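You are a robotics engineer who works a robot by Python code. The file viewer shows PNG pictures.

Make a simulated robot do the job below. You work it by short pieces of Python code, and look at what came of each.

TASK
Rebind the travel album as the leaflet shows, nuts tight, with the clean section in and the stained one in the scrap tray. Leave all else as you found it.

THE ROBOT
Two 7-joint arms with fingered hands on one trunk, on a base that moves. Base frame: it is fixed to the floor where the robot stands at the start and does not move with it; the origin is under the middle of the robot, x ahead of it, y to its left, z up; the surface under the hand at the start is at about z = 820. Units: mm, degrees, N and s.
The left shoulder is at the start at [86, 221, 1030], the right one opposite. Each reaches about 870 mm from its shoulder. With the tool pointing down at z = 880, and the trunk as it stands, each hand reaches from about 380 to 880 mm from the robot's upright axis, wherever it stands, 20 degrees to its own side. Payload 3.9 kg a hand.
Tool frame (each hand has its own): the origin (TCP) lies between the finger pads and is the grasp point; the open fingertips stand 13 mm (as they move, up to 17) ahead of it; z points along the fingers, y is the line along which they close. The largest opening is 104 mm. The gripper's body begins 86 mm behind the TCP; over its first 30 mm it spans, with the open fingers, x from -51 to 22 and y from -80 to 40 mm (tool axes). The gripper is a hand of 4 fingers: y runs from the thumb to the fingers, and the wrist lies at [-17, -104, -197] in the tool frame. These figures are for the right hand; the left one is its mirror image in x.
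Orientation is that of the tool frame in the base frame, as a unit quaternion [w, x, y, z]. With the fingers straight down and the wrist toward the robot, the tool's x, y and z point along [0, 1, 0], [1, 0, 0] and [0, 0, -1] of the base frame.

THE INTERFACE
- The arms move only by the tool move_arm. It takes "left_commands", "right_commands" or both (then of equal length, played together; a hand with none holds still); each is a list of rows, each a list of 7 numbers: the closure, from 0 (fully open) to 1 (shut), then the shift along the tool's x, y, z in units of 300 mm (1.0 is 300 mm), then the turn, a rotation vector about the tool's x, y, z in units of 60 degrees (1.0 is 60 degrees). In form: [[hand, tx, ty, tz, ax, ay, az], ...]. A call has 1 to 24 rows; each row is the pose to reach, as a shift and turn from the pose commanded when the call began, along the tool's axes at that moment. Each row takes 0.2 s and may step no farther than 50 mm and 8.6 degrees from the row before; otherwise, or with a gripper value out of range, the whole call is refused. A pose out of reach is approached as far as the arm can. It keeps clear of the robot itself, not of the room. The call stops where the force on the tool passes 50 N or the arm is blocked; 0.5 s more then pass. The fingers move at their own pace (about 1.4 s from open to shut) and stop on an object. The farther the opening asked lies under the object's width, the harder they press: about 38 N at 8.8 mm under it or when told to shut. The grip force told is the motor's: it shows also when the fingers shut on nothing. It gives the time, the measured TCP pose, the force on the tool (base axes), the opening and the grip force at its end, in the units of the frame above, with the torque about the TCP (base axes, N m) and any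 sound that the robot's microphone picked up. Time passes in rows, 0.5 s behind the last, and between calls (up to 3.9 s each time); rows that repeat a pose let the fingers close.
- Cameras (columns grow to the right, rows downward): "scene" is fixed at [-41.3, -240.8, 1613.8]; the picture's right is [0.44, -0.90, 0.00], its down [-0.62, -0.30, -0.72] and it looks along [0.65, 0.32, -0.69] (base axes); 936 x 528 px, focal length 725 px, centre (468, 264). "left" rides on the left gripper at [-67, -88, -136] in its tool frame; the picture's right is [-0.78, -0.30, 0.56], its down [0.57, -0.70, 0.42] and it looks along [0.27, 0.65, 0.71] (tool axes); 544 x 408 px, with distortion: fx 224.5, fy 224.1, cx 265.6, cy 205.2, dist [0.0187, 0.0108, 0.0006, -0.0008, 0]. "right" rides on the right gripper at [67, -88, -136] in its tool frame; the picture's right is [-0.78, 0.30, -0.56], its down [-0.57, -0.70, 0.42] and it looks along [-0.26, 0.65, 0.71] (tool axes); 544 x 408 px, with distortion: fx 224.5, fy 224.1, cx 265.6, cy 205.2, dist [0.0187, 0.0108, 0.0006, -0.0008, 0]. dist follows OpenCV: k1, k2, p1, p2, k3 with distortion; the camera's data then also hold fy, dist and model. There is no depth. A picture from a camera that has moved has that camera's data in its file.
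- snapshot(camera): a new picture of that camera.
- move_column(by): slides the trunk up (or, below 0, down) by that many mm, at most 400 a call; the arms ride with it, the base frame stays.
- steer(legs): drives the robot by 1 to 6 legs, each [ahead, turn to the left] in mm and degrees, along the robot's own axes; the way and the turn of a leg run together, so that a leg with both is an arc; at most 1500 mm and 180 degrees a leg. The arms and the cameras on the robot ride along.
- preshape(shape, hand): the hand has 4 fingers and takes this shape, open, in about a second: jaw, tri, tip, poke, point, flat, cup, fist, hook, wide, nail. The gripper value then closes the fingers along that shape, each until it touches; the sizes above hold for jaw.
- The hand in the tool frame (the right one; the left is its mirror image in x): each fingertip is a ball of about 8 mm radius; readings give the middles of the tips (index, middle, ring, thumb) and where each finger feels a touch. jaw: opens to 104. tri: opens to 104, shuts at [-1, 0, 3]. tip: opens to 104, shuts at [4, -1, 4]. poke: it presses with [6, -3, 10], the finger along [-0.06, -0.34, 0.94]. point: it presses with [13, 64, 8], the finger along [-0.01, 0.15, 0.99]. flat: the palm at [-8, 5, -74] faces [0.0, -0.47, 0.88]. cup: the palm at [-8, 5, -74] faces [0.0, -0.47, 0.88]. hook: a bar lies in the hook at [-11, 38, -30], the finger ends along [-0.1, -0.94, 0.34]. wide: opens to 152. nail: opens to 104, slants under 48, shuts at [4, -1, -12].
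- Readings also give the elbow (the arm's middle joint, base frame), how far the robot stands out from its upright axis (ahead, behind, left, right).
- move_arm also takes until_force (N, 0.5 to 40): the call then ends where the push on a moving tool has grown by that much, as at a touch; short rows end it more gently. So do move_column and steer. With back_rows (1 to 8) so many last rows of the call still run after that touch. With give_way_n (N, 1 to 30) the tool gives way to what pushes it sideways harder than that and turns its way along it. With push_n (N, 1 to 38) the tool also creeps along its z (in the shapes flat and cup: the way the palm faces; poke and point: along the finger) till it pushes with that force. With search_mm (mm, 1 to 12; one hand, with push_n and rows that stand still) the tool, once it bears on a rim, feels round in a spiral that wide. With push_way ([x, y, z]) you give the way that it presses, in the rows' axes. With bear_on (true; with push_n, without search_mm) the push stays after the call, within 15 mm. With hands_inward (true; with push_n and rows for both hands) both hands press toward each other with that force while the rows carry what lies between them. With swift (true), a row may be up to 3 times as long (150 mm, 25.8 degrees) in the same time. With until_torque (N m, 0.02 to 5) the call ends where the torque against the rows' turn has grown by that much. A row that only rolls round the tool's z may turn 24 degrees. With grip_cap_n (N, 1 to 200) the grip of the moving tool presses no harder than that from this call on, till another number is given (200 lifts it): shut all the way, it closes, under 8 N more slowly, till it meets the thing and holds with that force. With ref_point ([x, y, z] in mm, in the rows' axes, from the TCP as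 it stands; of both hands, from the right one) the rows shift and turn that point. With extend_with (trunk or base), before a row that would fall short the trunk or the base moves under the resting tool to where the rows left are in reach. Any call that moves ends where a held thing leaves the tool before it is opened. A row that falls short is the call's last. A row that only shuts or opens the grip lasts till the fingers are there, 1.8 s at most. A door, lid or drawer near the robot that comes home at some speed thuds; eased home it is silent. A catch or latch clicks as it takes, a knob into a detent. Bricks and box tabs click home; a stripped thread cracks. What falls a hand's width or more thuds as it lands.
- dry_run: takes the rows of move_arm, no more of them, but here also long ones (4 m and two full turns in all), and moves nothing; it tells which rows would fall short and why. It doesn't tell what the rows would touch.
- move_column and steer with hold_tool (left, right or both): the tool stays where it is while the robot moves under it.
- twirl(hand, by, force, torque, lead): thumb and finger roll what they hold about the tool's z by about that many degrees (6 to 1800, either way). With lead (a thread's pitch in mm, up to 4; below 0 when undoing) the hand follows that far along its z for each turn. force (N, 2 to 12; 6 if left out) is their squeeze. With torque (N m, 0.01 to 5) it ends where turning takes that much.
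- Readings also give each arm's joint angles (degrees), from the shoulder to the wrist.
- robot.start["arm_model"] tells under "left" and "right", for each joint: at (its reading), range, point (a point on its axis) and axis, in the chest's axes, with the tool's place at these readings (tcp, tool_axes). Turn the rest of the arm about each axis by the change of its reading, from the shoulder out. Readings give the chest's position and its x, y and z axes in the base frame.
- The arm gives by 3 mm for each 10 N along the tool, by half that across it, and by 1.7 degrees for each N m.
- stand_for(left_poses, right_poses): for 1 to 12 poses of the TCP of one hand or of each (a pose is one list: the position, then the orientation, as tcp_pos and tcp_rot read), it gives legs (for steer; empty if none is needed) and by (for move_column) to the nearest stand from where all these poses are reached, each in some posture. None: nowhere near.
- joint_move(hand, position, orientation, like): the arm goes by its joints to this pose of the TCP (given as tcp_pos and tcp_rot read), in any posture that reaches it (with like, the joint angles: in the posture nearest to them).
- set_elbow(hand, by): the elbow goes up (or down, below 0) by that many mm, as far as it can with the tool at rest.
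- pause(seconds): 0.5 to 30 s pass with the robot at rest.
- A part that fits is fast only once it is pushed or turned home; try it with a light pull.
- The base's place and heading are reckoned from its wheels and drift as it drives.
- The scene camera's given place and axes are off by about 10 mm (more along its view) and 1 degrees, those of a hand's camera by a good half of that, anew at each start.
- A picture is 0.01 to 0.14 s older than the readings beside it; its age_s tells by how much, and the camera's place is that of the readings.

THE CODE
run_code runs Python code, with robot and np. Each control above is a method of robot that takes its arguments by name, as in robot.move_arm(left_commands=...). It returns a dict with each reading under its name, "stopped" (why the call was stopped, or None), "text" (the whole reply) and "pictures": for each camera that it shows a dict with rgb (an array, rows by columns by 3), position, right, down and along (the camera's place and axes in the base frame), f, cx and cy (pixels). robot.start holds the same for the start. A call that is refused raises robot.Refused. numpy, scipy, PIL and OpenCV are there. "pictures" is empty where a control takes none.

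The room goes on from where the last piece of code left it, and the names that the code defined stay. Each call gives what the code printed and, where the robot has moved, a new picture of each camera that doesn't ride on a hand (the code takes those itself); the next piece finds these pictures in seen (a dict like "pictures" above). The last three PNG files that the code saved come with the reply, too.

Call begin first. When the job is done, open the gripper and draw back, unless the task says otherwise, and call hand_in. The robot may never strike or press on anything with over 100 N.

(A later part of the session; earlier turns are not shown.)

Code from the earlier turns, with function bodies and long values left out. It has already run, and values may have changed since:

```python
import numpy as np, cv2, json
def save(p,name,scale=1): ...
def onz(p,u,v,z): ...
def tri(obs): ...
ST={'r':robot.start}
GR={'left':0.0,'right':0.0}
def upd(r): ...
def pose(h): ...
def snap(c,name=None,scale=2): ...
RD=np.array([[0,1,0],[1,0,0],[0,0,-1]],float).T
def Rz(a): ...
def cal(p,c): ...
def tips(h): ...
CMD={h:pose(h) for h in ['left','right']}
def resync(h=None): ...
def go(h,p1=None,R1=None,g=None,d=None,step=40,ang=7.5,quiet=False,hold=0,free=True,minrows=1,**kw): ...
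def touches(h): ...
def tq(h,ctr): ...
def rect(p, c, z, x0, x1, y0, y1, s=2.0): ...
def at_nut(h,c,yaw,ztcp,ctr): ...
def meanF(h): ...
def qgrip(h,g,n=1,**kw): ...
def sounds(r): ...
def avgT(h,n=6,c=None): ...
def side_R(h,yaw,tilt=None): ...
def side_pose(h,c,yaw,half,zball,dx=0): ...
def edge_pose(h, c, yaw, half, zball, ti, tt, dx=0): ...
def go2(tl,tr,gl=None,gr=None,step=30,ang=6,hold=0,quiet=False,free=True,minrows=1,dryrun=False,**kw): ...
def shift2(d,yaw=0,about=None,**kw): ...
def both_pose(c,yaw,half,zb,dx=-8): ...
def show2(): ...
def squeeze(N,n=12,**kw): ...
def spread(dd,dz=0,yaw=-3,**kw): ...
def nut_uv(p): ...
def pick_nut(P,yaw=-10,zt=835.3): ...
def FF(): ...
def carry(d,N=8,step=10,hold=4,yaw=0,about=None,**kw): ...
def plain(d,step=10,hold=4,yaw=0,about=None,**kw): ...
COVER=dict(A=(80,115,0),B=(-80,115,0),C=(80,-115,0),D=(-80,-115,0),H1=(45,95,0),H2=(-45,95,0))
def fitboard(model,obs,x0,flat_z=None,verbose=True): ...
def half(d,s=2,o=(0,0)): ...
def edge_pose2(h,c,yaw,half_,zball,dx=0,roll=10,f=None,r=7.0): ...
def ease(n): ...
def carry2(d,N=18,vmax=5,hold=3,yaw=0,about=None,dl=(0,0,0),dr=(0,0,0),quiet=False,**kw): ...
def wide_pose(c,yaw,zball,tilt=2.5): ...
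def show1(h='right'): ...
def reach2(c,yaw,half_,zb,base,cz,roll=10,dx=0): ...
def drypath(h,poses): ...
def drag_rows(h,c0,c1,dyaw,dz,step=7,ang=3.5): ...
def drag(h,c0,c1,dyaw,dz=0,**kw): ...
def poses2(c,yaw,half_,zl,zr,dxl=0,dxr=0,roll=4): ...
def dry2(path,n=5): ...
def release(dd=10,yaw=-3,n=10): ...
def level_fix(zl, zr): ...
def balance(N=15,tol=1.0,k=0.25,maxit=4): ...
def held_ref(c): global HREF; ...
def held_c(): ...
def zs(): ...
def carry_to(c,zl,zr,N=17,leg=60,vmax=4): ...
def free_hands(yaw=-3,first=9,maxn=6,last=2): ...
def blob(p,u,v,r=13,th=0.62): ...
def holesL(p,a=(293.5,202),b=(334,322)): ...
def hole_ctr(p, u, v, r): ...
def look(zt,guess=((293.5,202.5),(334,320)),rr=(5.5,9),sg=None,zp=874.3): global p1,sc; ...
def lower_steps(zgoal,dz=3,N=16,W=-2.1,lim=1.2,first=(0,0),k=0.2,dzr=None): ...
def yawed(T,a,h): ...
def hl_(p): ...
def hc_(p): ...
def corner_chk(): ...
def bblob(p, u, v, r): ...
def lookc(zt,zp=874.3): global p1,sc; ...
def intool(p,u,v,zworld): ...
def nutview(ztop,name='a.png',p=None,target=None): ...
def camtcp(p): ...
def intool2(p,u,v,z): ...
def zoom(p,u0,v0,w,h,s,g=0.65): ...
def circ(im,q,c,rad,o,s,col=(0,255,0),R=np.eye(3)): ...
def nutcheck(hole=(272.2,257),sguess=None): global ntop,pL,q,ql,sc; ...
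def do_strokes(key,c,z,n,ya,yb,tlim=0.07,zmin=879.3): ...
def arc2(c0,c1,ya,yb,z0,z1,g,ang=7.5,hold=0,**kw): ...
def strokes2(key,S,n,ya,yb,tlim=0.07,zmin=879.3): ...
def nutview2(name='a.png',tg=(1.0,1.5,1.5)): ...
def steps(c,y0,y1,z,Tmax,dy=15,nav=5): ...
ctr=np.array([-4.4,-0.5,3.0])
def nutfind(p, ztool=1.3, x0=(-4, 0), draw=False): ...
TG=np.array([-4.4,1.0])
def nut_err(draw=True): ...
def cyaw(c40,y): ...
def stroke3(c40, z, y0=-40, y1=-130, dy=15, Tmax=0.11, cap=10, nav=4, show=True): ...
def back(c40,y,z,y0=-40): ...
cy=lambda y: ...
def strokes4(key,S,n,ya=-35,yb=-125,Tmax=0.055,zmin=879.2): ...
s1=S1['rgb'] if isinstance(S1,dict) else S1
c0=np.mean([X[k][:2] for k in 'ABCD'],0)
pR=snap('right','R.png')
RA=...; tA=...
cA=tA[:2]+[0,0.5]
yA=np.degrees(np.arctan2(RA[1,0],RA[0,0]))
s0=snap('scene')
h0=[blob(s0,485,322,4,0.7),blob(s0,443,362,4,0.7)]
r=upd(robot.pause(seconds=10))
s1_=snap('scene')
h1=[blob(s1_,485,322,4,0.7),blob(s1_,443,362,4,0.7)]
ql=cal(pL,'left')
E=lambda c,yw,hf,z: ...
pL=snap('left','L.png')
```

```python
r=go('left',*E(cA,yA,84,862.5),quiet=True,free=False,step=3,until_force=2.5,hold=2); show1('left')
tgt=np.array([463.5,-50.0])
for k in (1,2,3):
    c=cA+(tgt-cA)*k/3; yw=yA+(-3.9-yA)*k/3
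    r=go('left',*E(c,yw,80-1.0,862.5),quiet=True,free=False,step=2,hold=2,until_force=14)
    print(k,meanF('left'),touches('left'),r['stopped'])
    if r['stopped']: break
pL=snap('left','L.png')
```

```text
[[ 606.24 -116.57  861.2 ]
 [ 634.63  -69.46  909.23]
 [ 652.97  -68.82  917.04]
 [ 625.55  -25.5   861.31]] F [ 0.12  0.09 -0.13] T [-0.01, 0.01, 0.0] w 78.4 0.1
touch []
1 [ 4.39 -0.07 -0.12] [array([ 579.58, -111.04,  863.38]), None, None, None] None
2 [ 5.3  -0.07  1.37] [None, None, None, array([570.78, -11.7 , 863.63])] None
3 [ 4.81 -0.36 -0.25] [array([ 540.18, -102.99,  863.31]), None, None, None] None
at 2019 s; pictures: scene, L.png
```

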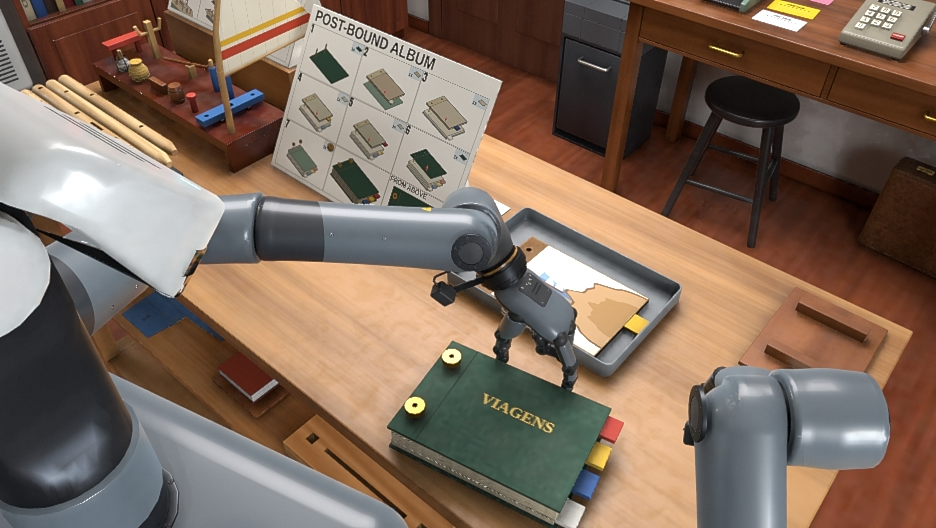

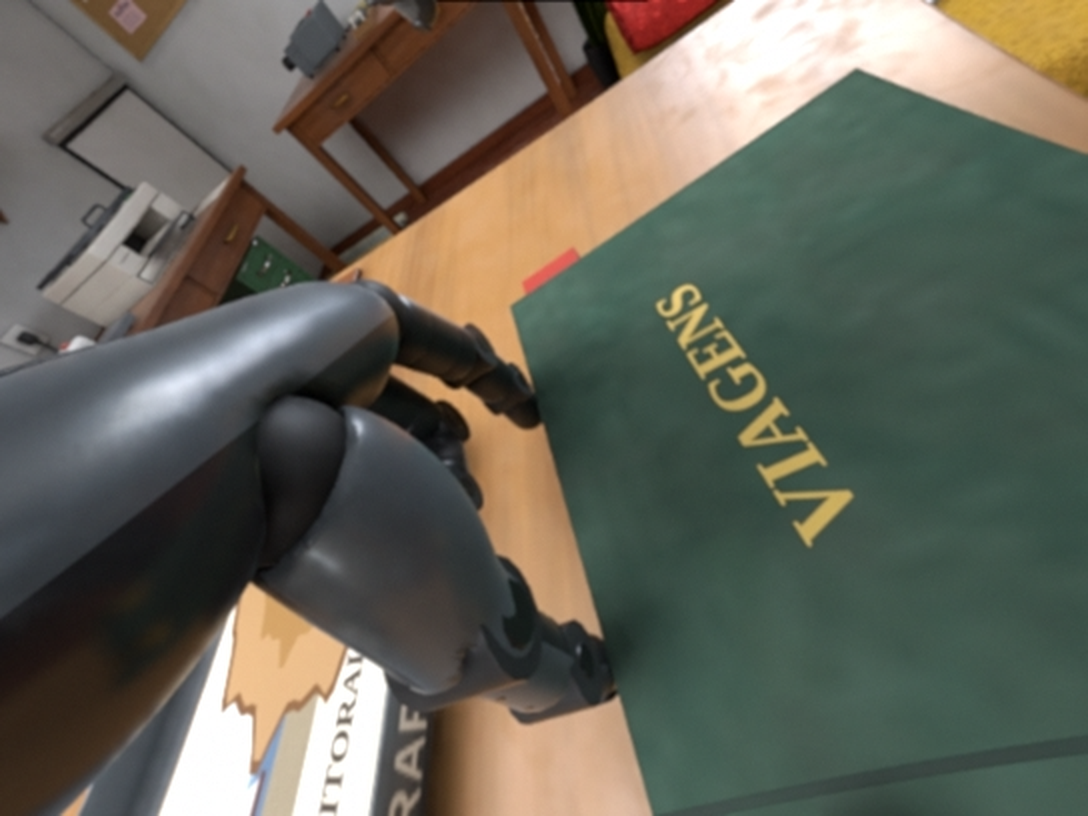

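```python
go('left',d=[8,0,0],quiet=True,free=False,step=3); go('left',d=[4,0,65],quiet=True,free=False,step=12)
sc=snap('scene'); q=cal(sc,'scene')
def nuts_scene(guess):
    global sc,q
    sc=snap('scene'); q=cal(sc,'scene'); h=[blob(sc,*blob(sc,*g,4,0.7),4,0.7) for g in guess]
    P=np.array([onz(q,*x,879.0) for x in h]); yw=np.degrees(np.arctan2(*(P[0]-P[1])[1::-1])); c=P.mean(0)[:2]-Rz(yw)[:2,1]*95
    print(h,P,'d',np.linalg.norm(P[0]-P[1]).round(1),'yaw %.1f'%yw,'centre',c); return P,c,yw
P,cA,yA=nuts_scene([(452,356),(415,405)])
qgrip('left',0.47,2)
S_=lambda c,yw,hf,z: edge_pose2('left',c,yw,hf,z,0,2)
go('left',*S_(cA,yA,124,935),quiet=True,free=False,step=20)
go('left',*S_(cA,yA,124,880),quiet=True,free=False,step=15)
go('left',*S_(cA,yA,122,861.5),quiet=True,free=False,step=3,until_force=2.5,hold=1)
r=go('left',*S_(c0+[0,0],-3.9,115-1,861.5),quiet=True,free=False,step=2,hold=2,until_force=14); print(meanF('left'),touches('left'))
go('left',d=[0,9,0],quiet=True,free=False,step=3); go('left',d=[0,12,70],quiet=True,free=False,step=12,hold=1)
pL=snap('left','L.png')
```

```text
[array([451.71, 356.05]), array([414.97, 405.15])] [[513.45  45.19 879.  ]
 [423.57  49.73 879.  ]] d 90.0 yaw -2.9 centre [463.72 -47.42]
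[ 0.2  4.3 -0.1] [array([508.03,  52.1 , 864.16]), None, None, None]
at 2035 s; pictures: scene, L.png
```

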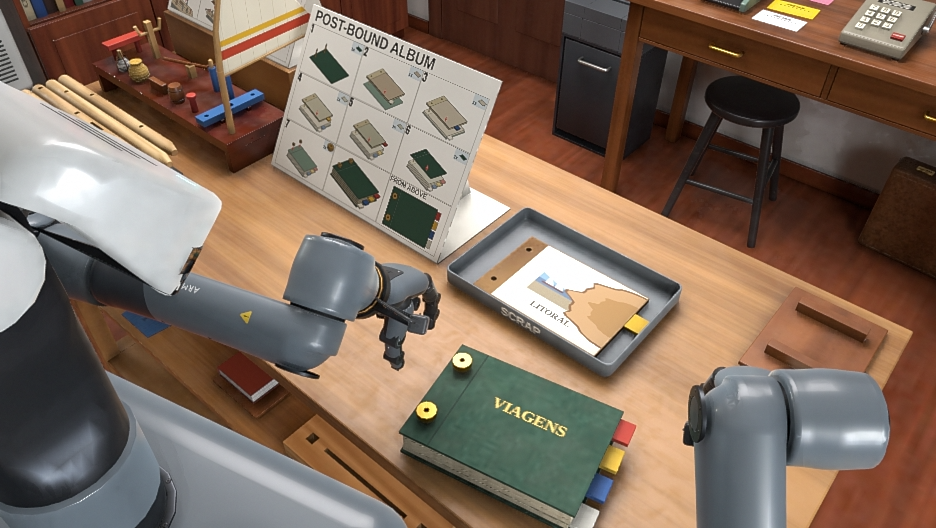

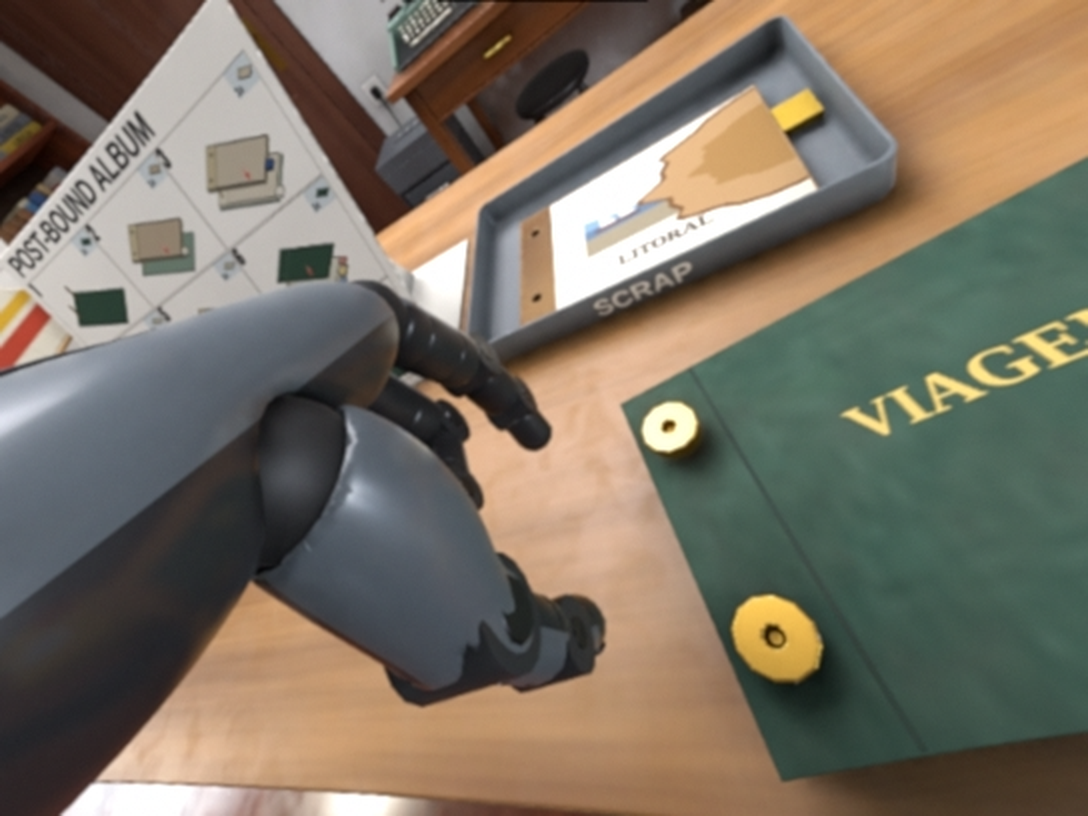

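```python
P,cA,yA=nuts_scene([(462,360),(427,409)])
qgrip('left',0.62,2,grip_cap_n=9); zF=879.3
cF=P[0,:2]+[0.5,1.5]
go('left',*at_nut('left',cF,-40,920,ctr),quiet=True,free=False,step=15)
go('left',*at_nut('left',cF,-40,zF,ctr),quiet=True,free=False,step=4,hold=3,until_force=2.5)
def cyaw(c40,y): return np.array(c40)+SLOPE*(-40-y)/90
e,x,z0=nut_err(); print(x); cF=cF+e; go('left',*at_nut('left',cF,-40,zF,ctr),quiet=True,free=False,hold=3)
CY={}; prev=-40
for y in (-40,-85,-125,-85,-40):
    if y!=prev: arc2(cF,cF,prev,y,zF,zF,0.62,hold=3)
    prev=y; e,x,zi=nut_err(); CY.setdefault(y,[]).append(cF+e); print(y,x,cF+e)
cF=np.mean(CY[-40],0); SLOPE=(np.mean(CY[-125],0)-cF)*90/85*0.8; print(cF,SLOPE)
go('left',*at_nut('left',cF,-40,zF,ctr),quiet=True,free=False,hold=3)
cF,y,stop=stroke3(cF,zF,y1=-115,Tmax=0.115); print(stop)
```

```text
[array([462.33, 360.08]), array([426.5 , 410.05])] [[513.62  29.65 879.  ]
 [423.54  33.48 879.  ]] d 90.2 yaw -2.4 centre [464.54 -63.35]
[-4.72  2.06]
-40 [-4.26  1.02] [514.83  30.32]
-85 [-4.36  1.95] [514.85  29.28]
-125 [-5.27  2.8 ] [512.98  29.24]
-85 [-4.28  1.33] [514.87  29.9 ]
-40 [-3.9  0.6] [514.74  30.86]
[514.78  30.59] [-1.53 -1.14]
grip c [514.78  30.59] T0 0.022 Ftool [ 3.65  0.63 -0.19] w 17.4 nut [-8.11  1.73]
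 yaw -55 T 0.025 Ftool [ 1.86  1.36 -0.22] w 0.0 nut [-17.71  -6.34] []
slip
at 2058 s; pictures: scene, a.png
```

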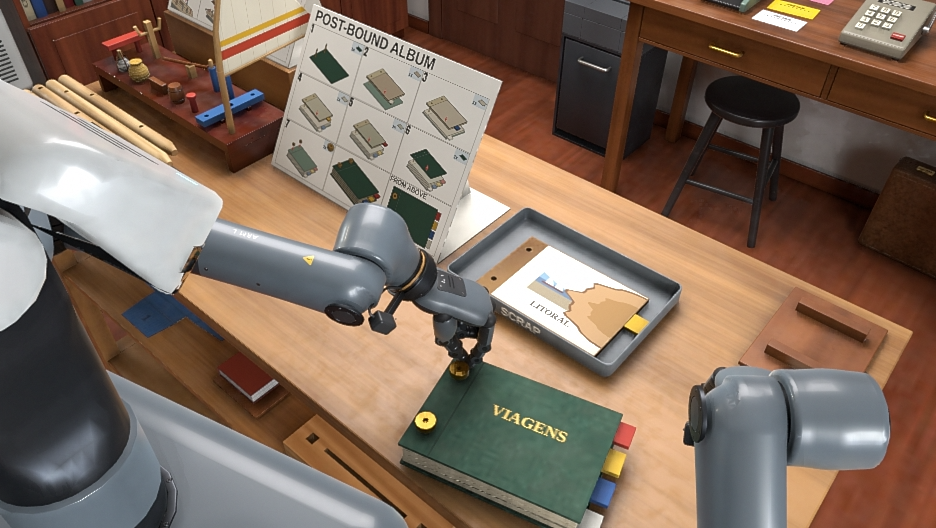

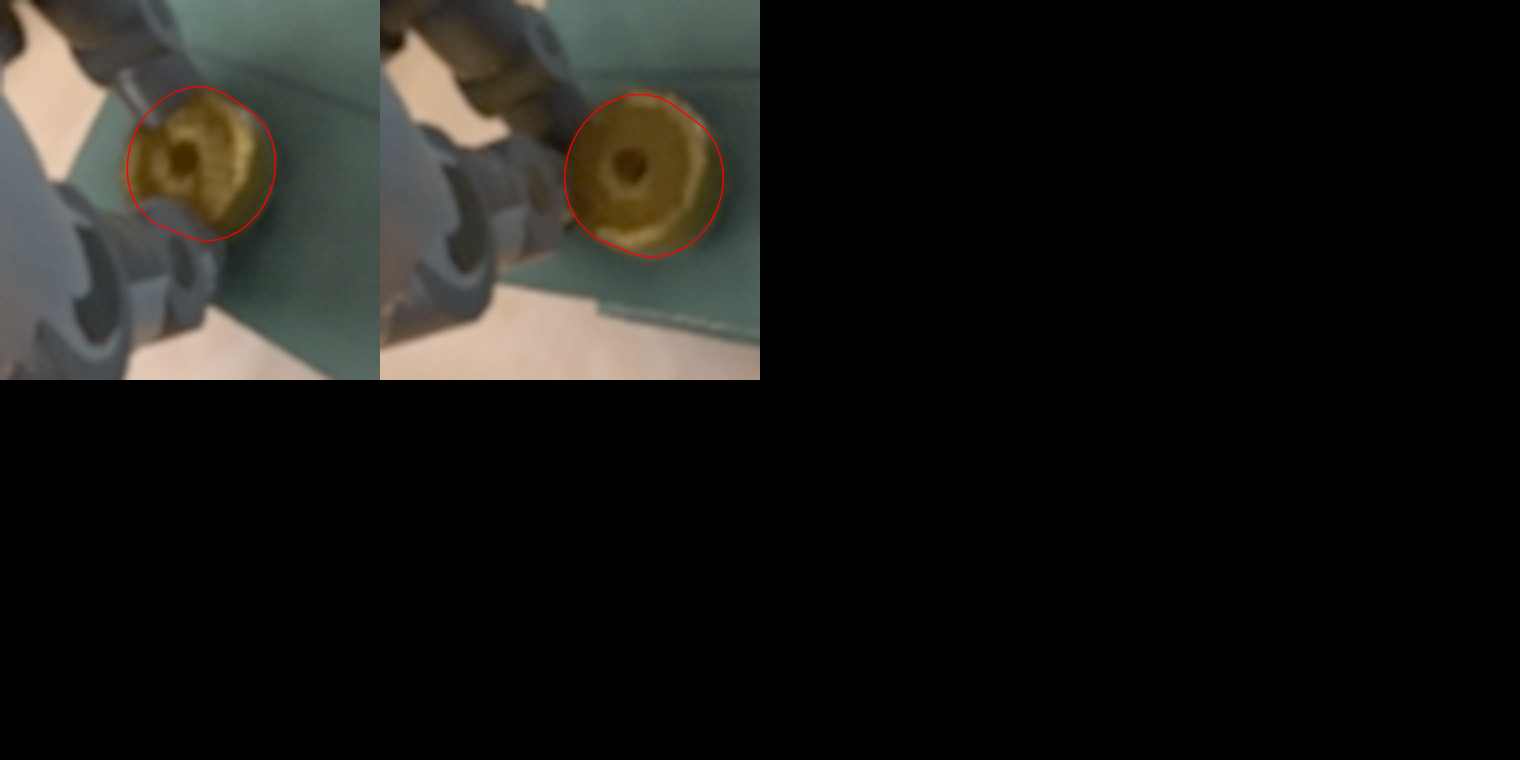

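```python
qgrip('left',0.6,2)
go('left',d=[0,0,40],quiet=True,free=False,step=8)
qgrip('left',1.0,2,grip_cap_n=9)
go('left',*at_nut('left',[465,-20],-40,915,ctr),quiet=True,free=False,step=15)
def samples(h,n=16):
    F=[];T=[]
    for k in range(n):
        r=qgrip(h,GR[h]); F.append(r[h+'_wrist_force']); T.append(len([x for x in touches(h) if x is not None]))
    F=np.array(F); print('mean',F.mean(0),'sd',F.std(0),'z',F[:,2].tolist(),'touch',T,sounds(r))
samples('left',8)
go('left',*at_nut('left',[465,-20],-40,884,ctr),quiet=True,free=False,step=8)
r=go('left',d=[0,0,-10],quiet=True,free=False,step=0.8,until_force=2)
go('left',d=[0,0,-1.2],quiet=True,free=False,hold=2); samples('left'); print(pose('left')[0])
go('left',d=[0,0,-2.5],quiet=True,free=False,hold=2); samples('left'); print(pose('left')[0])
P,cA,yA=nuts_scene([(459,368),(425,420)])
```

```text
mean [-0.1  -0.08 -0.29] sd [0.6  0.49 0.59] z [-1.4, -1.0, -0.3, 0.3, 0.3, -0.4, 0.2, 0.0] touch [0, 0, 0, 0, 0, 0, 0, 0] []
mean [-1.13 -2.41  4.13] sd [1.61 0.36 2.33] z [3.4, 4.5, 3.2, 3.2, 3.3, 3.2, 2.3, 3.2, 12.2, 4.2, 2.3, 4.7, 2.9, 4.8, 2.4, 6.3] touch [0, 0, 0, 0, 0, 0, 0, 0, 0, 0, 0, 0, 0, 0, 0, 0] []
[467.9 -17.2 874.9]
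mean [-2.44 -3.94  7.49] sd [1.72 3.03 5.79] z [12.2, 11.8, 12.3, 12.4, 11.3, 12.0, 12.6, 11.4, 11.9, 11.7, -0.3, -0.9, 0.5, 0.1, 0.4, 0.4] touch [0, 0, 0, 0, 0, 0, 0, 0, 0, 0, 0, 0, 0, 0, 0, 0] []
[468.6 -16.5 870.5]
[array([459.66, 370.24]), array([429.37, 417.98])] [[497.03  25.15 879.  ]
 [414.89  24.75 879.  ]] d 82.1 yaw 0.3 centre [456.42 -70.05]
at 2085 s; pictures: scene
```

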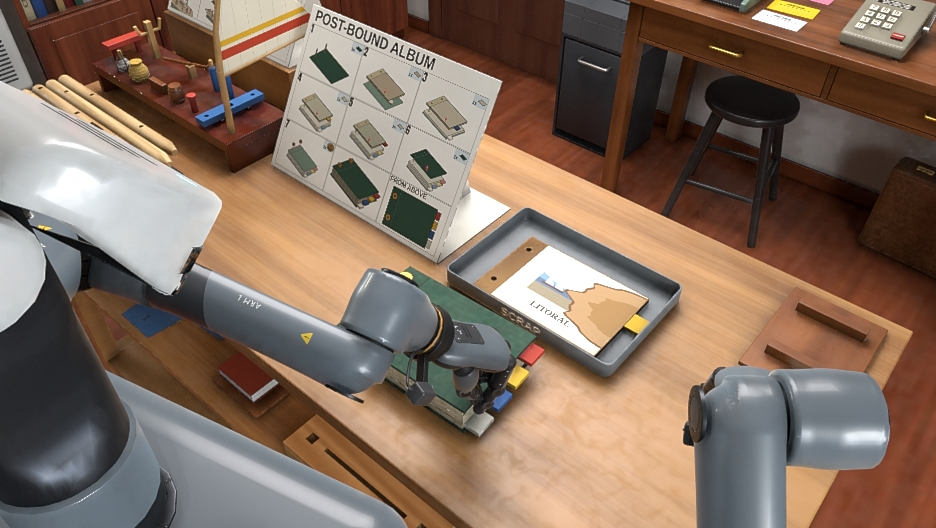

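```python
print(meanF('left'),touches('left'))
go('left',d=[0,0,70],quiet=True,free=False,step=10)
go('left',*at_nut('left',[520,130],-20,1000,ctr),quiet=True,free=False,step=25,g=0.47,hold=2)
pL=snap('left','L.png'); sc=snap('scene')
save(np.hstack([cv2.resize(x[100:400,260:700],None,fx=1.8,fy=1.8,interpolation=cv2.INTER_CUBIC) for x in (s1,sc['rgb'])]),'b.png')
```

```text
[0.17 0.65 0.32] []
at 2089 s; pictures: scene, L.png, b.png
```

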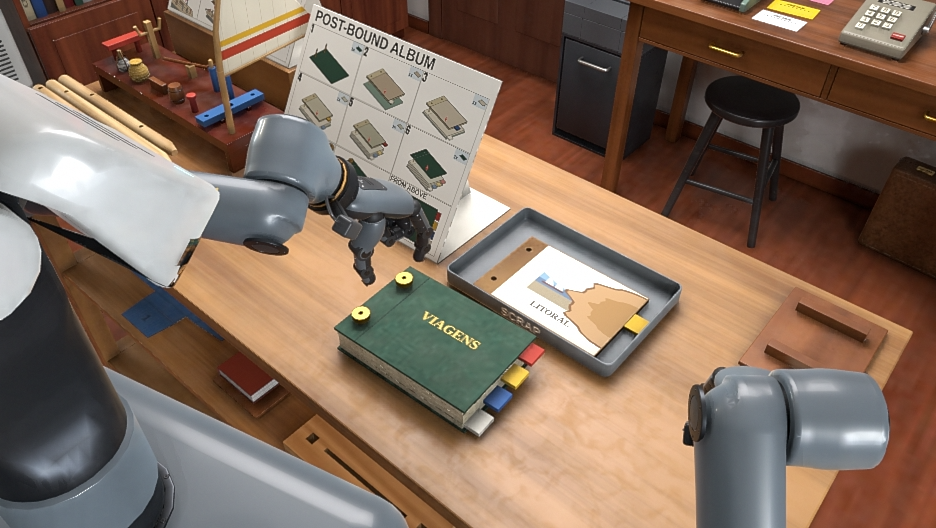

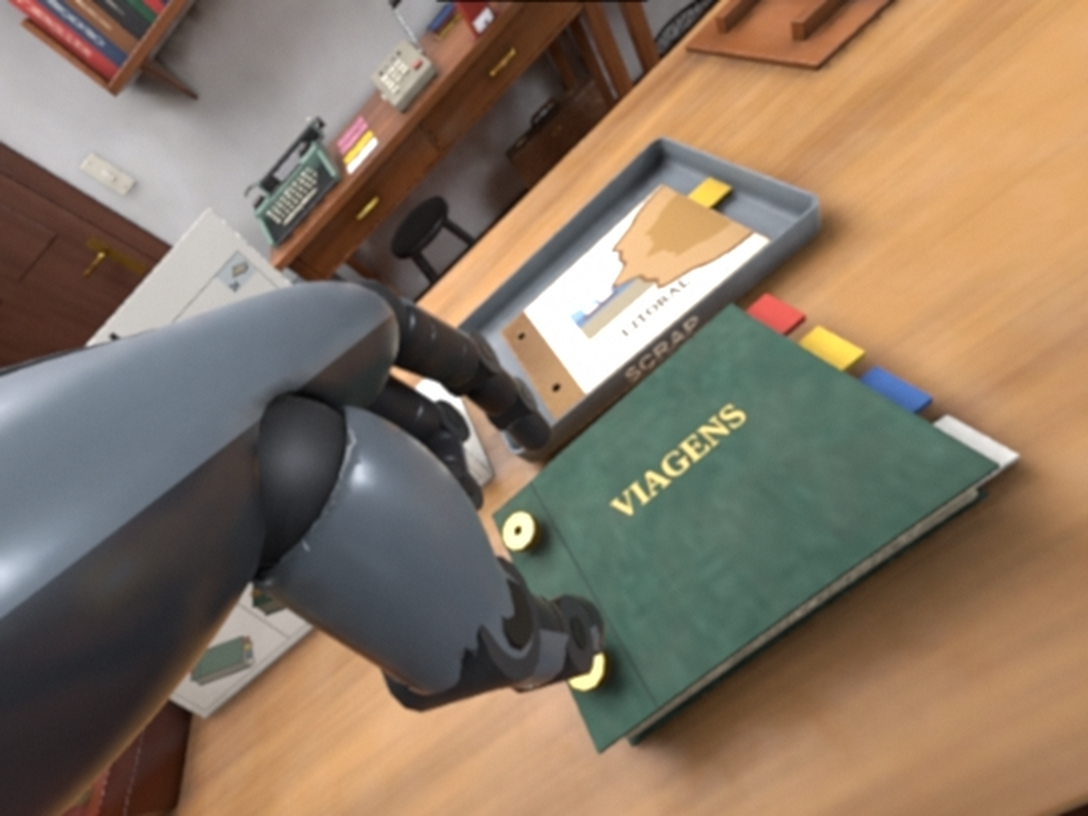

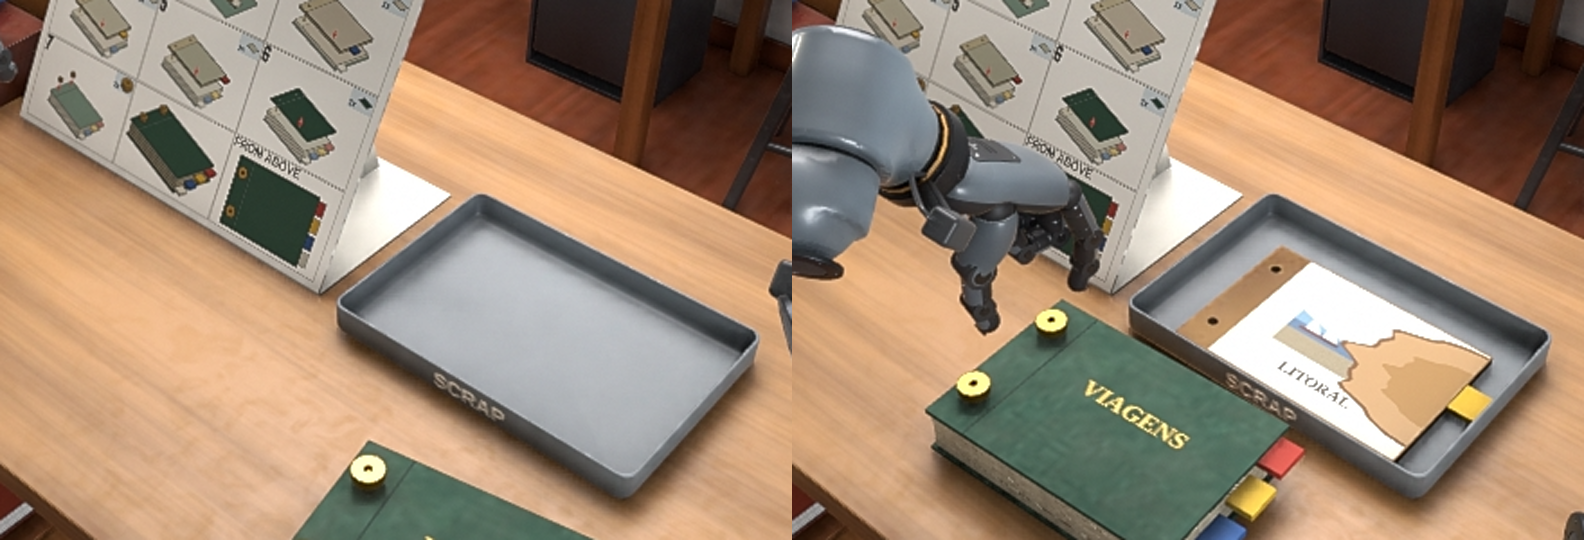

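```python
P,cA,yA=nuts_scene([(404.5,277.5),(361.5,314)])
RA,tA=fitboard(COVER,[(pL,'left',half({'B':(599,753),'C':(733,304),'D':(1000,467)}))],[*cA,865.2,yA],flat_z=865.2)
cA=(cA+tA[:2])/2+[0,0.5]; yA=(yA+np.degrees(np.arctan2(RA[1,0],RA[0,0])))/2
qgrip('left',0.3,2,grip_cap_n=5)
drypath('left',[S_(cA,yA,125,935),S_(cA,yA,125,862),S_(cA+[-35,-150],yA,115,862)])
go('left',*S_(cA,yA,125,935),quiet=True,free=False,step=20)
go('left',*S_(cA,yA,125,880),quiet=True,free=False,step=15)
go('left',*S_(cA,yA,123,861.5),quiet=True,free=False,step=3,until_force=2.5,hold=1); show1('left')
u=-Rz(yA)[:2,1]
for k in (1,2,3):
    r=go('left',*S_(cA+u*50*k,yA,114,861.5),quiet=True,free=False,step=3.5,hold=2,until_force=14); print(meanF('left'),touches('left'),r['stopped'])
    if r['stopped']: break
go('left',d=[2,9,0],quiet=True,free=False,step=3); go('left',d=[0,12,70],quiet=True,free=False,step=12,hold=1)
pL=snap('left','L.png')
```

```text
[array([404.13, 277.64]), array([360.78, 312.98])] [[613.95 175.59 879.  ]
 [525.58 193.9  879.  ]] d 90.2 yaw -11.7 centre [550.49  91.72]
pose [552.51  92.02 865.11 -11.88   0.    -0.  ] res [-0.7  0.2 -0.6 -0.4  0.6 -0.3 -0.3  0.  -0. ]
every row is in reach
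left 
[[622.89 209.09 862.08]
 [579.65 236.69 910.23]
 [576.18 257.08 917.73]
 [535.99 227.5  861.51]] F [-0.5  0.5  0.1] T [0.03, -0.01, -0.03] w 70.3 0.1
touch []
[ 0.43  2.33 -0.04] [] None
[0.8  2.74 0.36] [] None
[ 0.87  3.21 -0.18] [] None
at 2109 s; pictures: scene, L.png
```

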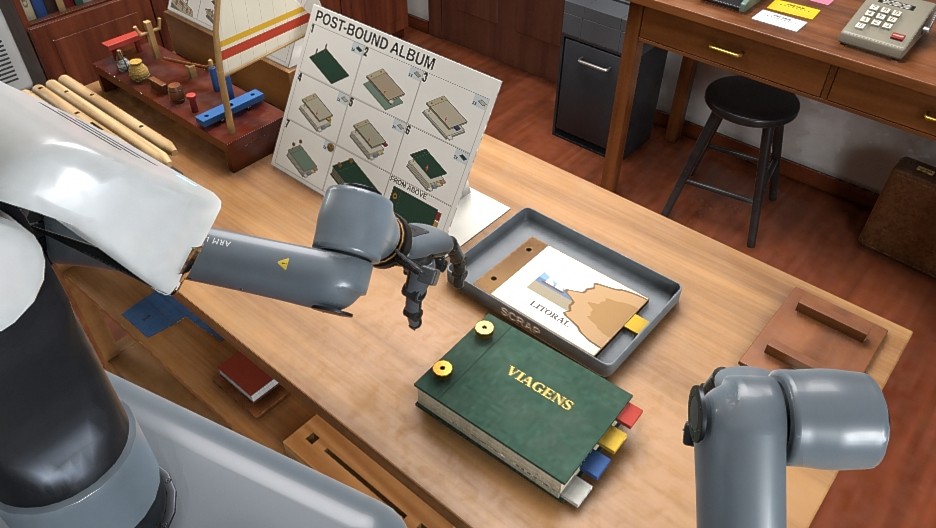

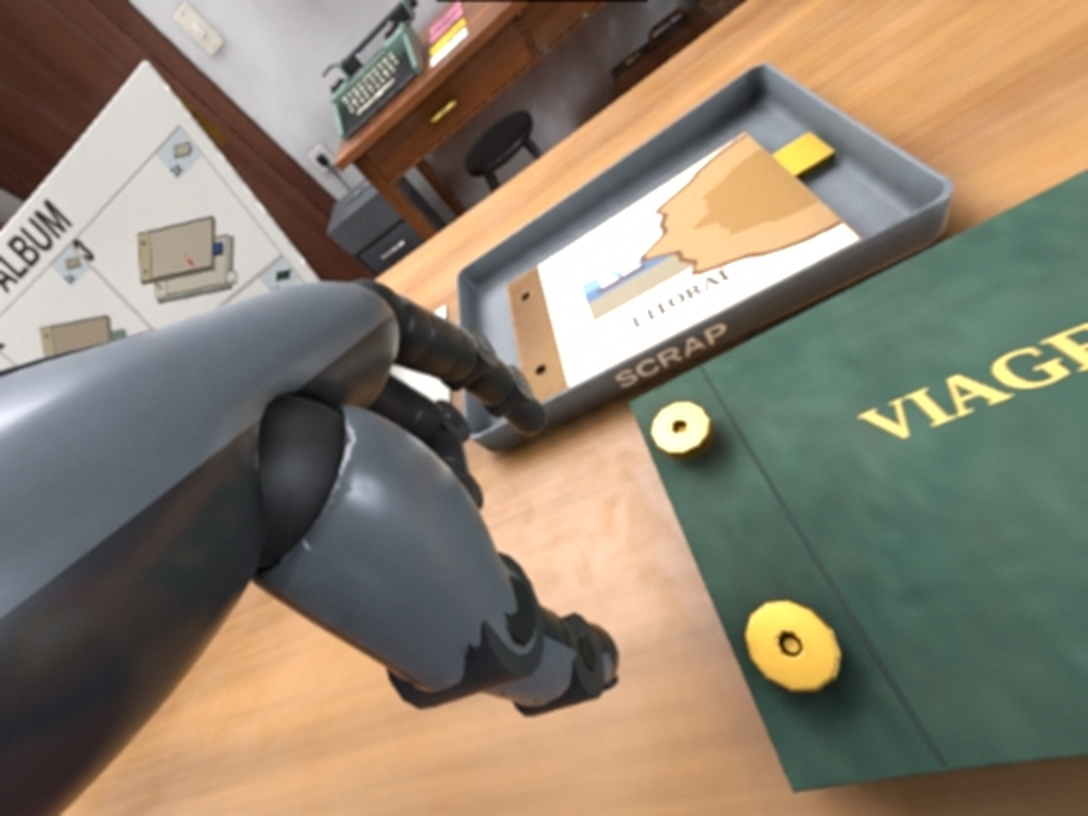

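```python
P,cA,yA=nuts_scene([(484.5,327),(442.5,367)])
qgrip('left',0.25,2)
go('left',*E(cA,yA,87,940),quiet=True,free=False,step=20)
go('left',*E(cA,yA,87,880),quiet=True,free=False,step=15,hold=1)
r=go('left',*E(cA,yA,85,862.5),quiet=True,free=False,step=3,until_force=2.5,hold=1); print(meanF('left'))
tgt=np.array([468.0,-55.0])
for k in (1,2):
    c=cA+(tgt-cA)*k/2; yw=yA+(-3.9-yA)*k/2
    r=go('left',*E(c,yw,80-1.0,862.5),quiet=True,free=False,step=2,hold=2,until_force=14)
    print(k,meanF('left'),touches('left'),r['stopped'])
    if r['stopped']: break
go('left',d=[8,0,0],quiet=True,free=False,step=3); go('left',d=[4,0,65],quiet=True,free=False,step=12)
```

```text
[array([484.6 , 327.28]), array([442.44, 368.01])] [[578.64  28.38 879.  ]
 [490.32  46.72 879.  ]] d 90.2 yaw -11.7 centre [515.16 -55.47]
[ 0.6 -0.3 -0.2]
1 [ 2.   -0.1  -0.97] [] None
2 [ 2.62  0.13 -0.92] [] None
at 2126 s; pictures: scene
```

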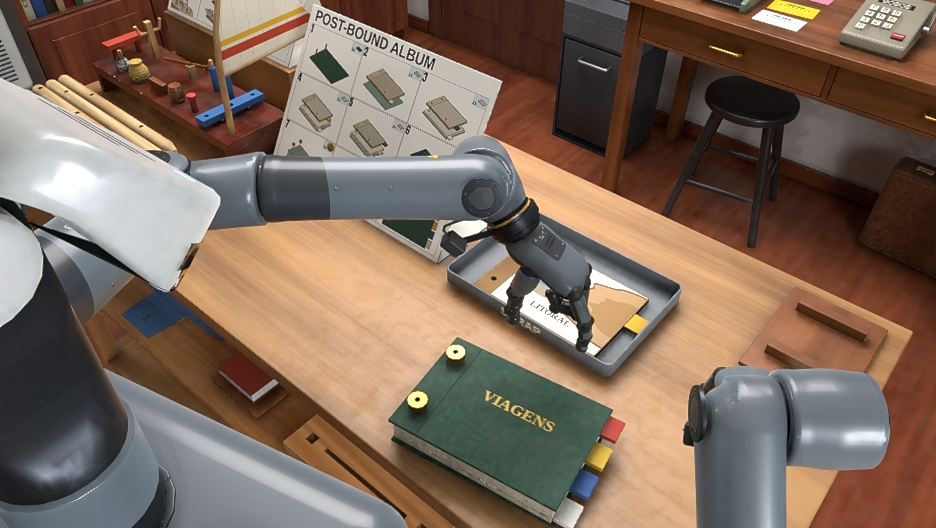

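```python
P,cA,yA=nuts_scene([(455.5,352.5),(417.5,399)])
def above(Pn,h=925,yaw=-30):
    R=Rz(yaw)@RD; p=np.array([Pn[0],Pn[1],0.])-R@np.array([-67,-88+30,0]); p[2]=h
    go('left',p,R,quiet=True,free=False,step=25,hold=3); return snap('left')
def nutphase(p,Pn,z=879.0,s=16):
    c=np.array(Pn[:2],float)
    for it in range(3):
        im=rect(p,'left',z,c[0]-18,c[0]+18,c[1]-18,c[1]+18,s).astype(np.float32)
        g=im[...,0]; an=np.linspace(0,2*np.pi,144,endpoint=False); rs=np.arange(8.5,16.5,0.05)
        xs=(18-rs[None]*np.sin(an)[:,None])*s; ys=(18-rs[None]*np.cos(an)[:,None])*s
        pr=cv2.remap(cv2.GaussianBlur(g,(0,0),3),xs.astype(np.float32),ys.astype(np.float32),cv2.INTER_LINEAR)
        d=np.clip(-np.gradient(pr,axis=1),0,None)**3; r=(d*rs).sum(1)/d.sum(1)
        c=c+2*np.array([(r*np.cos(an)).mean(),(r*np.sin(an)).mean()])
    h=(r*np.exp(12j*an)).mean()*2
    return c,r.mean(),np.degrees(np.angle(h))/12%30,abs(h),im.clip(0,255).astype(np.uint8)
def shoot(P,show=True):
    out=[];ims=[]
    for Pn in P:
        p=above(Pn); c,r,ph,amp,im=nutphase(p,Pn+[0.5,1,0]); out.append((c,ph)); ims.append(im); print('centre',c,'r %.2f phase %.1f amp %.2f'%(r,ph,amp))
    if len(P)==2:
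        yw=np.degrees(np.arctan2(*(out[0][0]-out[1][0])[::-1])); print('yaw %.1f'%yw,'rel phases',[round((o[1]-yw)%30,1) for o in out])
    if show: save(np.hstack(ims),'a.png')
    return out
qgrip('left',0.55,1); out=shoot(P)
```

```text
[array([455.54, 351.84]), array([417.52, 399.48])] [[522.1   43.97 879.  ]
 [432.45  51.12 879.  ]] d 89.9 yaw -4.6 centre [469.72 -47.16]
centre [523.53  43.85] r 12.79 phase 11.6 amp 0.17
centre [433.24  51.55] r 12.81 phase 28.1 amp 0.17
yaw -4.9 rel phases [np.float64(16.5), np.float64(3.0)]
at 2131 s; pictures: scene, a.png
```

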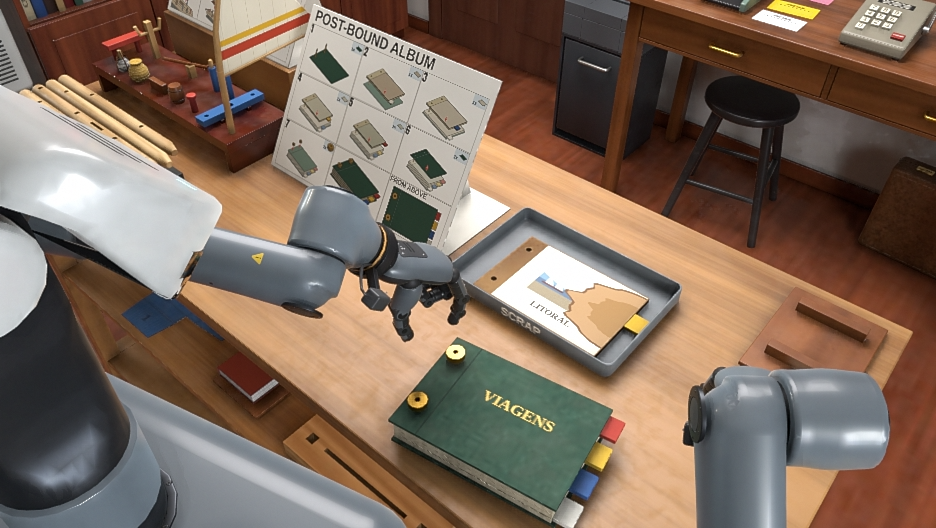

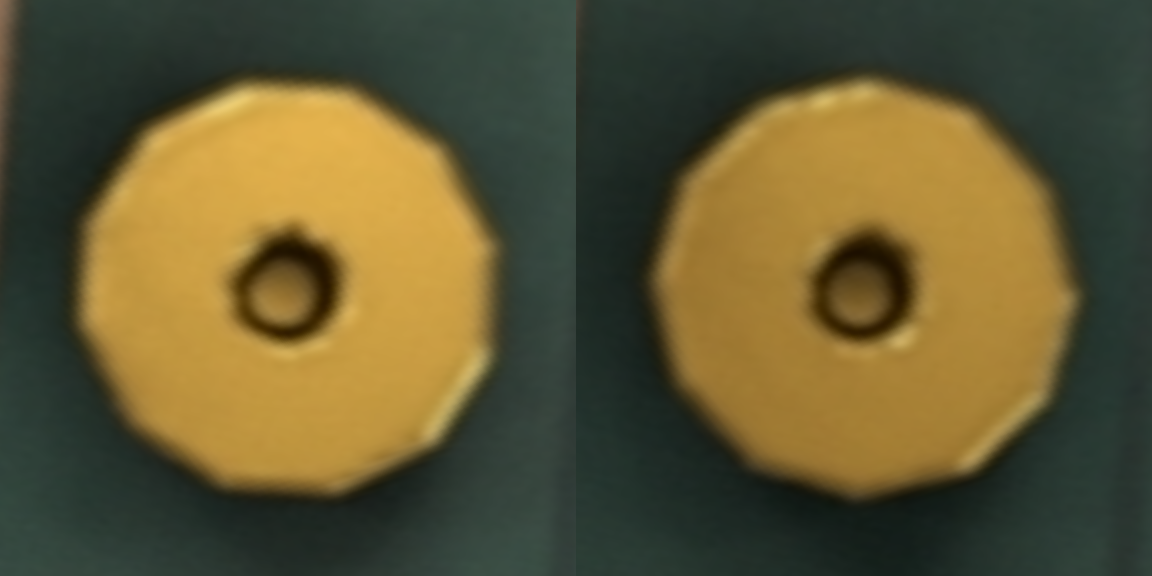

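```python
PH0=out
def centre_on(c,y0=-40,z=879.3,first=True):
    c=np.array(c,float)
    if first:
        go('left',*at_nut('left',c,y0,915,ctr),quiet=True,free=False,step=25,g=0.62)
        go('left',*at_nut('left',c,y0,z,ctr),quiet=True,free=False,step=5,hold=3,until_force=2.5)
    for k in range(4):
        e,x,_=nut_err()
        if np.linalg.norm(e)<0.7: break
        if np.linalg.norm(e)>9: raise RuntimeError('nut not found')
        c=c+0.9*e; go('left',*at_nut('left',c,y0,z,ctr),quiet=True,free=False,hold=3)
    print('centred',c,x); return c
cF=centre_on(out[0][0])
qgrip('left',0.70,1)
for cap in (2,4):
    r=qgrip('left',0.84,1,grip_cap_n=cap)
    for k in range(2):
        print(cap,r['left_grip_width'],r['left_grip_force'],pose('left')[1].T@meanF('left'),[t is not None for t in touches('left')],nutfind(snap('left')))
        r=qgrip('left',0.84,1)
    if abs(nutfind(snap('left'))[0]-TG[0])>1.8: break
qgrip('left',0.64,1); print(nutfind(snap('left')))
```

```text
centred [522.75  45.08] [-4.81  1.32]
2 17.2 1.6 [ 0.16  0.48 -0.21] [True, False, False, True] [-5.61  1.98]
2 15.6 0.9 [ 0.23 -0.15 -0.23] [True, False, False, True] [-5.36  2.1 ]
4 15.1 0.6 [-0.19 -0.26 -0.95] [True, False, False, True] [-5.28  2.28]
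4 15.1 0.8 [ 0.08 -0.04 -0.28] [True, False, False, True] [-5.36  2.3 ]
[-4.72  1.71]
at 2141 s; pictures: scene
```

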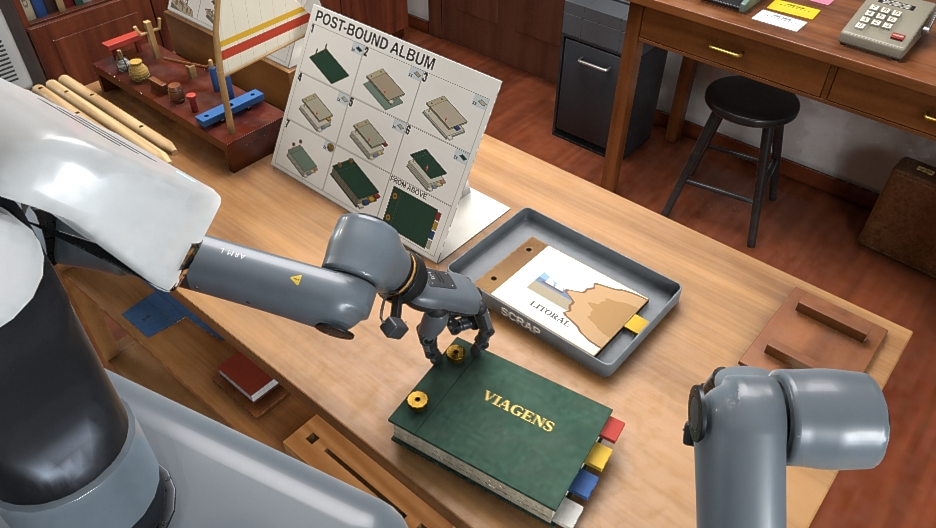

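```python
p=snap('left'); print('read',pose('left')[0],'cam',camtcp(p)[0],'cmd',CMD['left'][0]); print(tips('left')[[0,3]])
print([l for l in ST['r']['text'].split('\n') if 'chest pos' in l or 'robot x' in l])
r=qgrip('left',0.84,2,grip_cap_n=3); p2=snap('left'); sc=snap('scene'); show1('left'); print(r['left_fingertips'],pose('left')[0])
qgrip('left',0.64,1)
save(np.hstack([zoom(p,225,210,105,105,6),zoom(p2,225,210,105,105,6),zoom(sc,425,322,63,63,10)]),'a.png')
```

```text
read [526.2  47.4 879.8] cam [525.94  48.66 879.38] cmd [525.96  48.13 879.3 ]
[[539.28  24.84 875.76]
 [504.81  65.45 876.43]]
['robot x, y, heading: [2.4, 0.6, 0.2]', 'chest position: [1.0, 0.8, 1191.8]']
[[532.08  31.76 876.23]
 [531.1   57.3  932.4 ]
 [541.43  74.33 938.11]
 [511.84  59.15 877.05]] F [0.01 0.   0.06] T [0.03, -0.02, 0.01] w 19.5 2.9
touch [array([529.66,  35.1 , 875.72]), None, None, array([515.6 ,  55.22, 876.56])]
[[-8.2, 14.4, 3.5], [10.8, -2.6, -52.7], [30.5, -5.6, -58.4], [-0.2, -18.7, 2.6]] [526.3  47.3 879.7]
at 2144 s; pictures: scene, a.png
```

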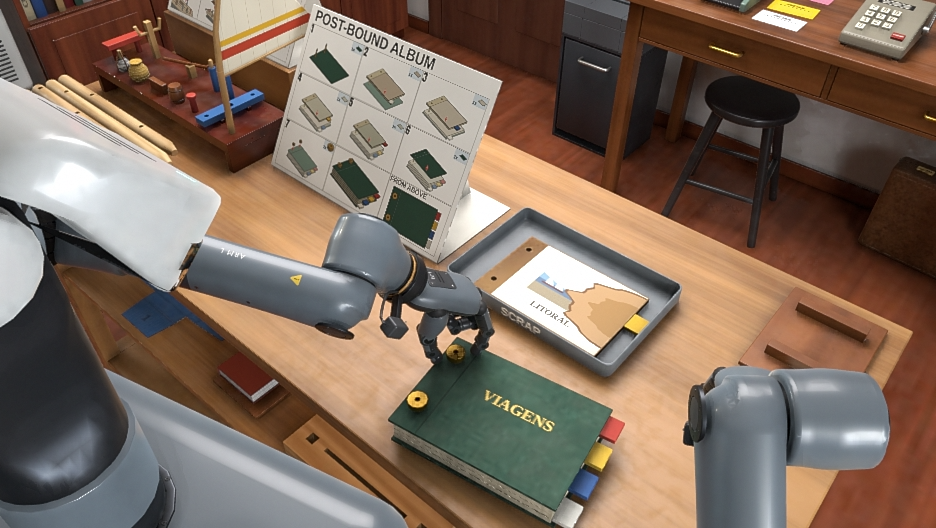

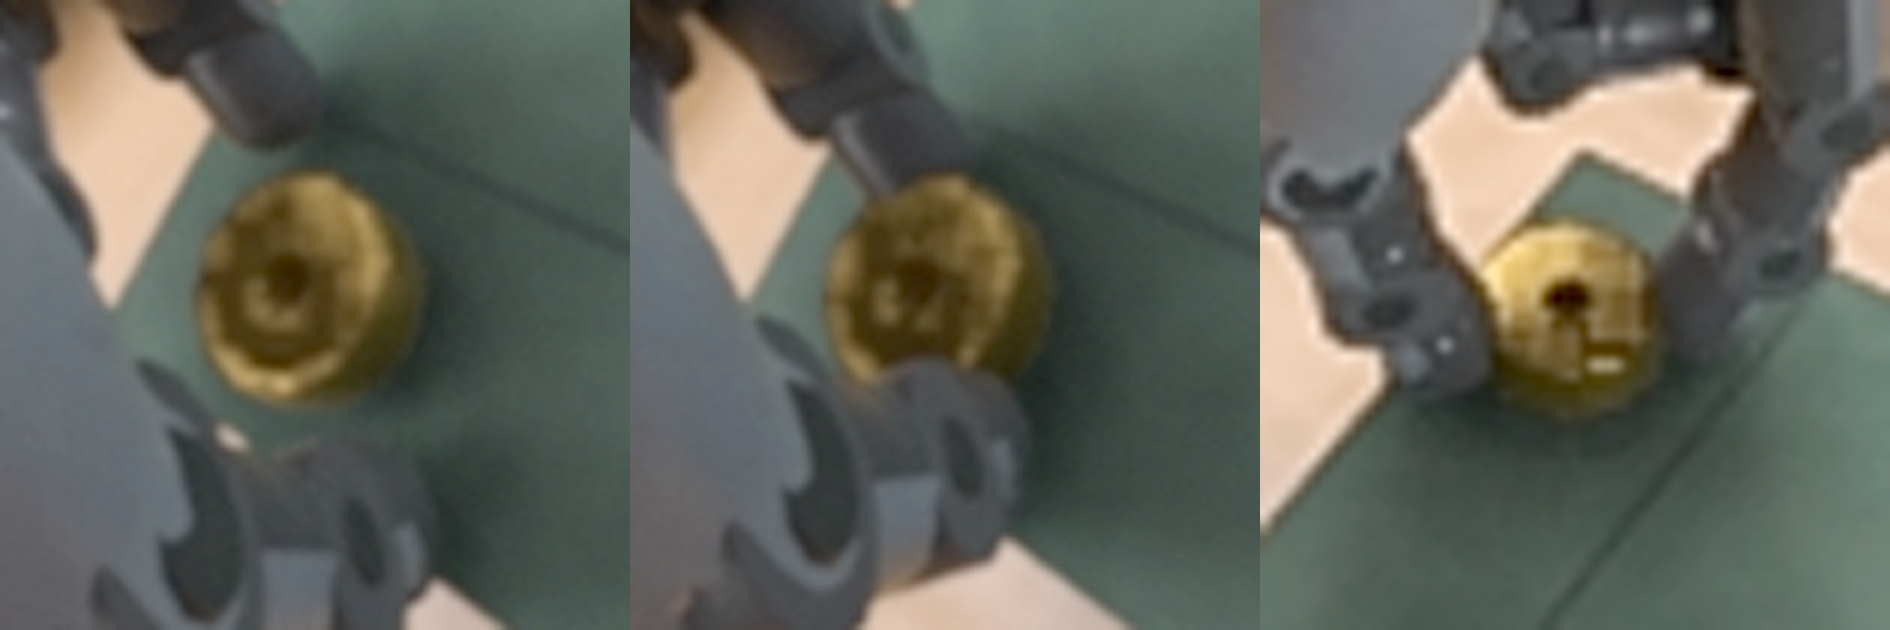

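```python
def stroke5(c,cap,y0=-40,y1=-120,dy=20,Tmax=0.115,nav=1,z=879.3,g=0.9):
    r=qgrip('left',0.84,1,grip_cap_n=3); r=qgrip('left',g,1,grip_cap_n=cap)
    def st(tag):
        Ts=[tq('left',ctr)[2]]
        for k in range(nav): qgrip('left',g); Ts.append(tq('left',ctr)[2])
        x=nutfind(snap('left')); r=ST['r']; F=pose('left')[1].T@meanF('left'); tc=[t is not None for t in touches('left')]
        print(tag,'T %.3f'%np.mean(Ts),'Ftool',F,'w',r['left_grip_width'],'gf',r['left_grip_force'],'nut',x,tc,sounds(r))
        if abs(x[0]-TG[0]+0.4)>2.2 or np.linalg.norm(F)>4.5: return 'drift'
        if np.mean(Ts)>Tmax: return 'torque'
    y=y0; why=st('grip')
    while not why and y>y1+0.1:
        yn=max(y1,y-dy); r=arc2(cyaw(c,y),cyaw(c,yn),y,yn,z,z,g,ang=7,hold=0); y=yn
        if sounds(r): print(sounds(r))
        why=st('yaw %.0f'%y)
    qgrip('left',0.62,1); return y,why
cF=centre_on(cF,first=False)
y,why=stroke5(cF,6); print(y,why)
```

```text
centred [522.75  45.08] [-4.66  1.65]
grip T 0.031 Ftool [-0.04  0.24  0.32] w 17.4 gf 6.0 nut [-4.98  2.84] [True, False, False, True] []
yaw -60 T 0.042 Ftool [ 0.52  0.16 -0.42] w 17.5 gf 6.1 nut [-5.4   2.51] [True, False, False, True] []
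yaw -80 T 0.046 Ftool [-0.35  0.34 -0.12] w 17.7 gf 6.2 nut [-5.33  2.8 ] [True, False, False, True] []
yaw -100 T 0.045 Ftool [-0.42 -1.49 -0.46] w 17.8 gf 6.0 nut [-5.15  2.06] [True, False, False, True] []
yaw -120 T 0.030 Ftool [ 0.79 -1.11 -0.03] w 17.7 gf 5.9 nut [-4.44  1.44] [True, False, False, True] []
-120 None
at 2153 s; pictures: scene
```

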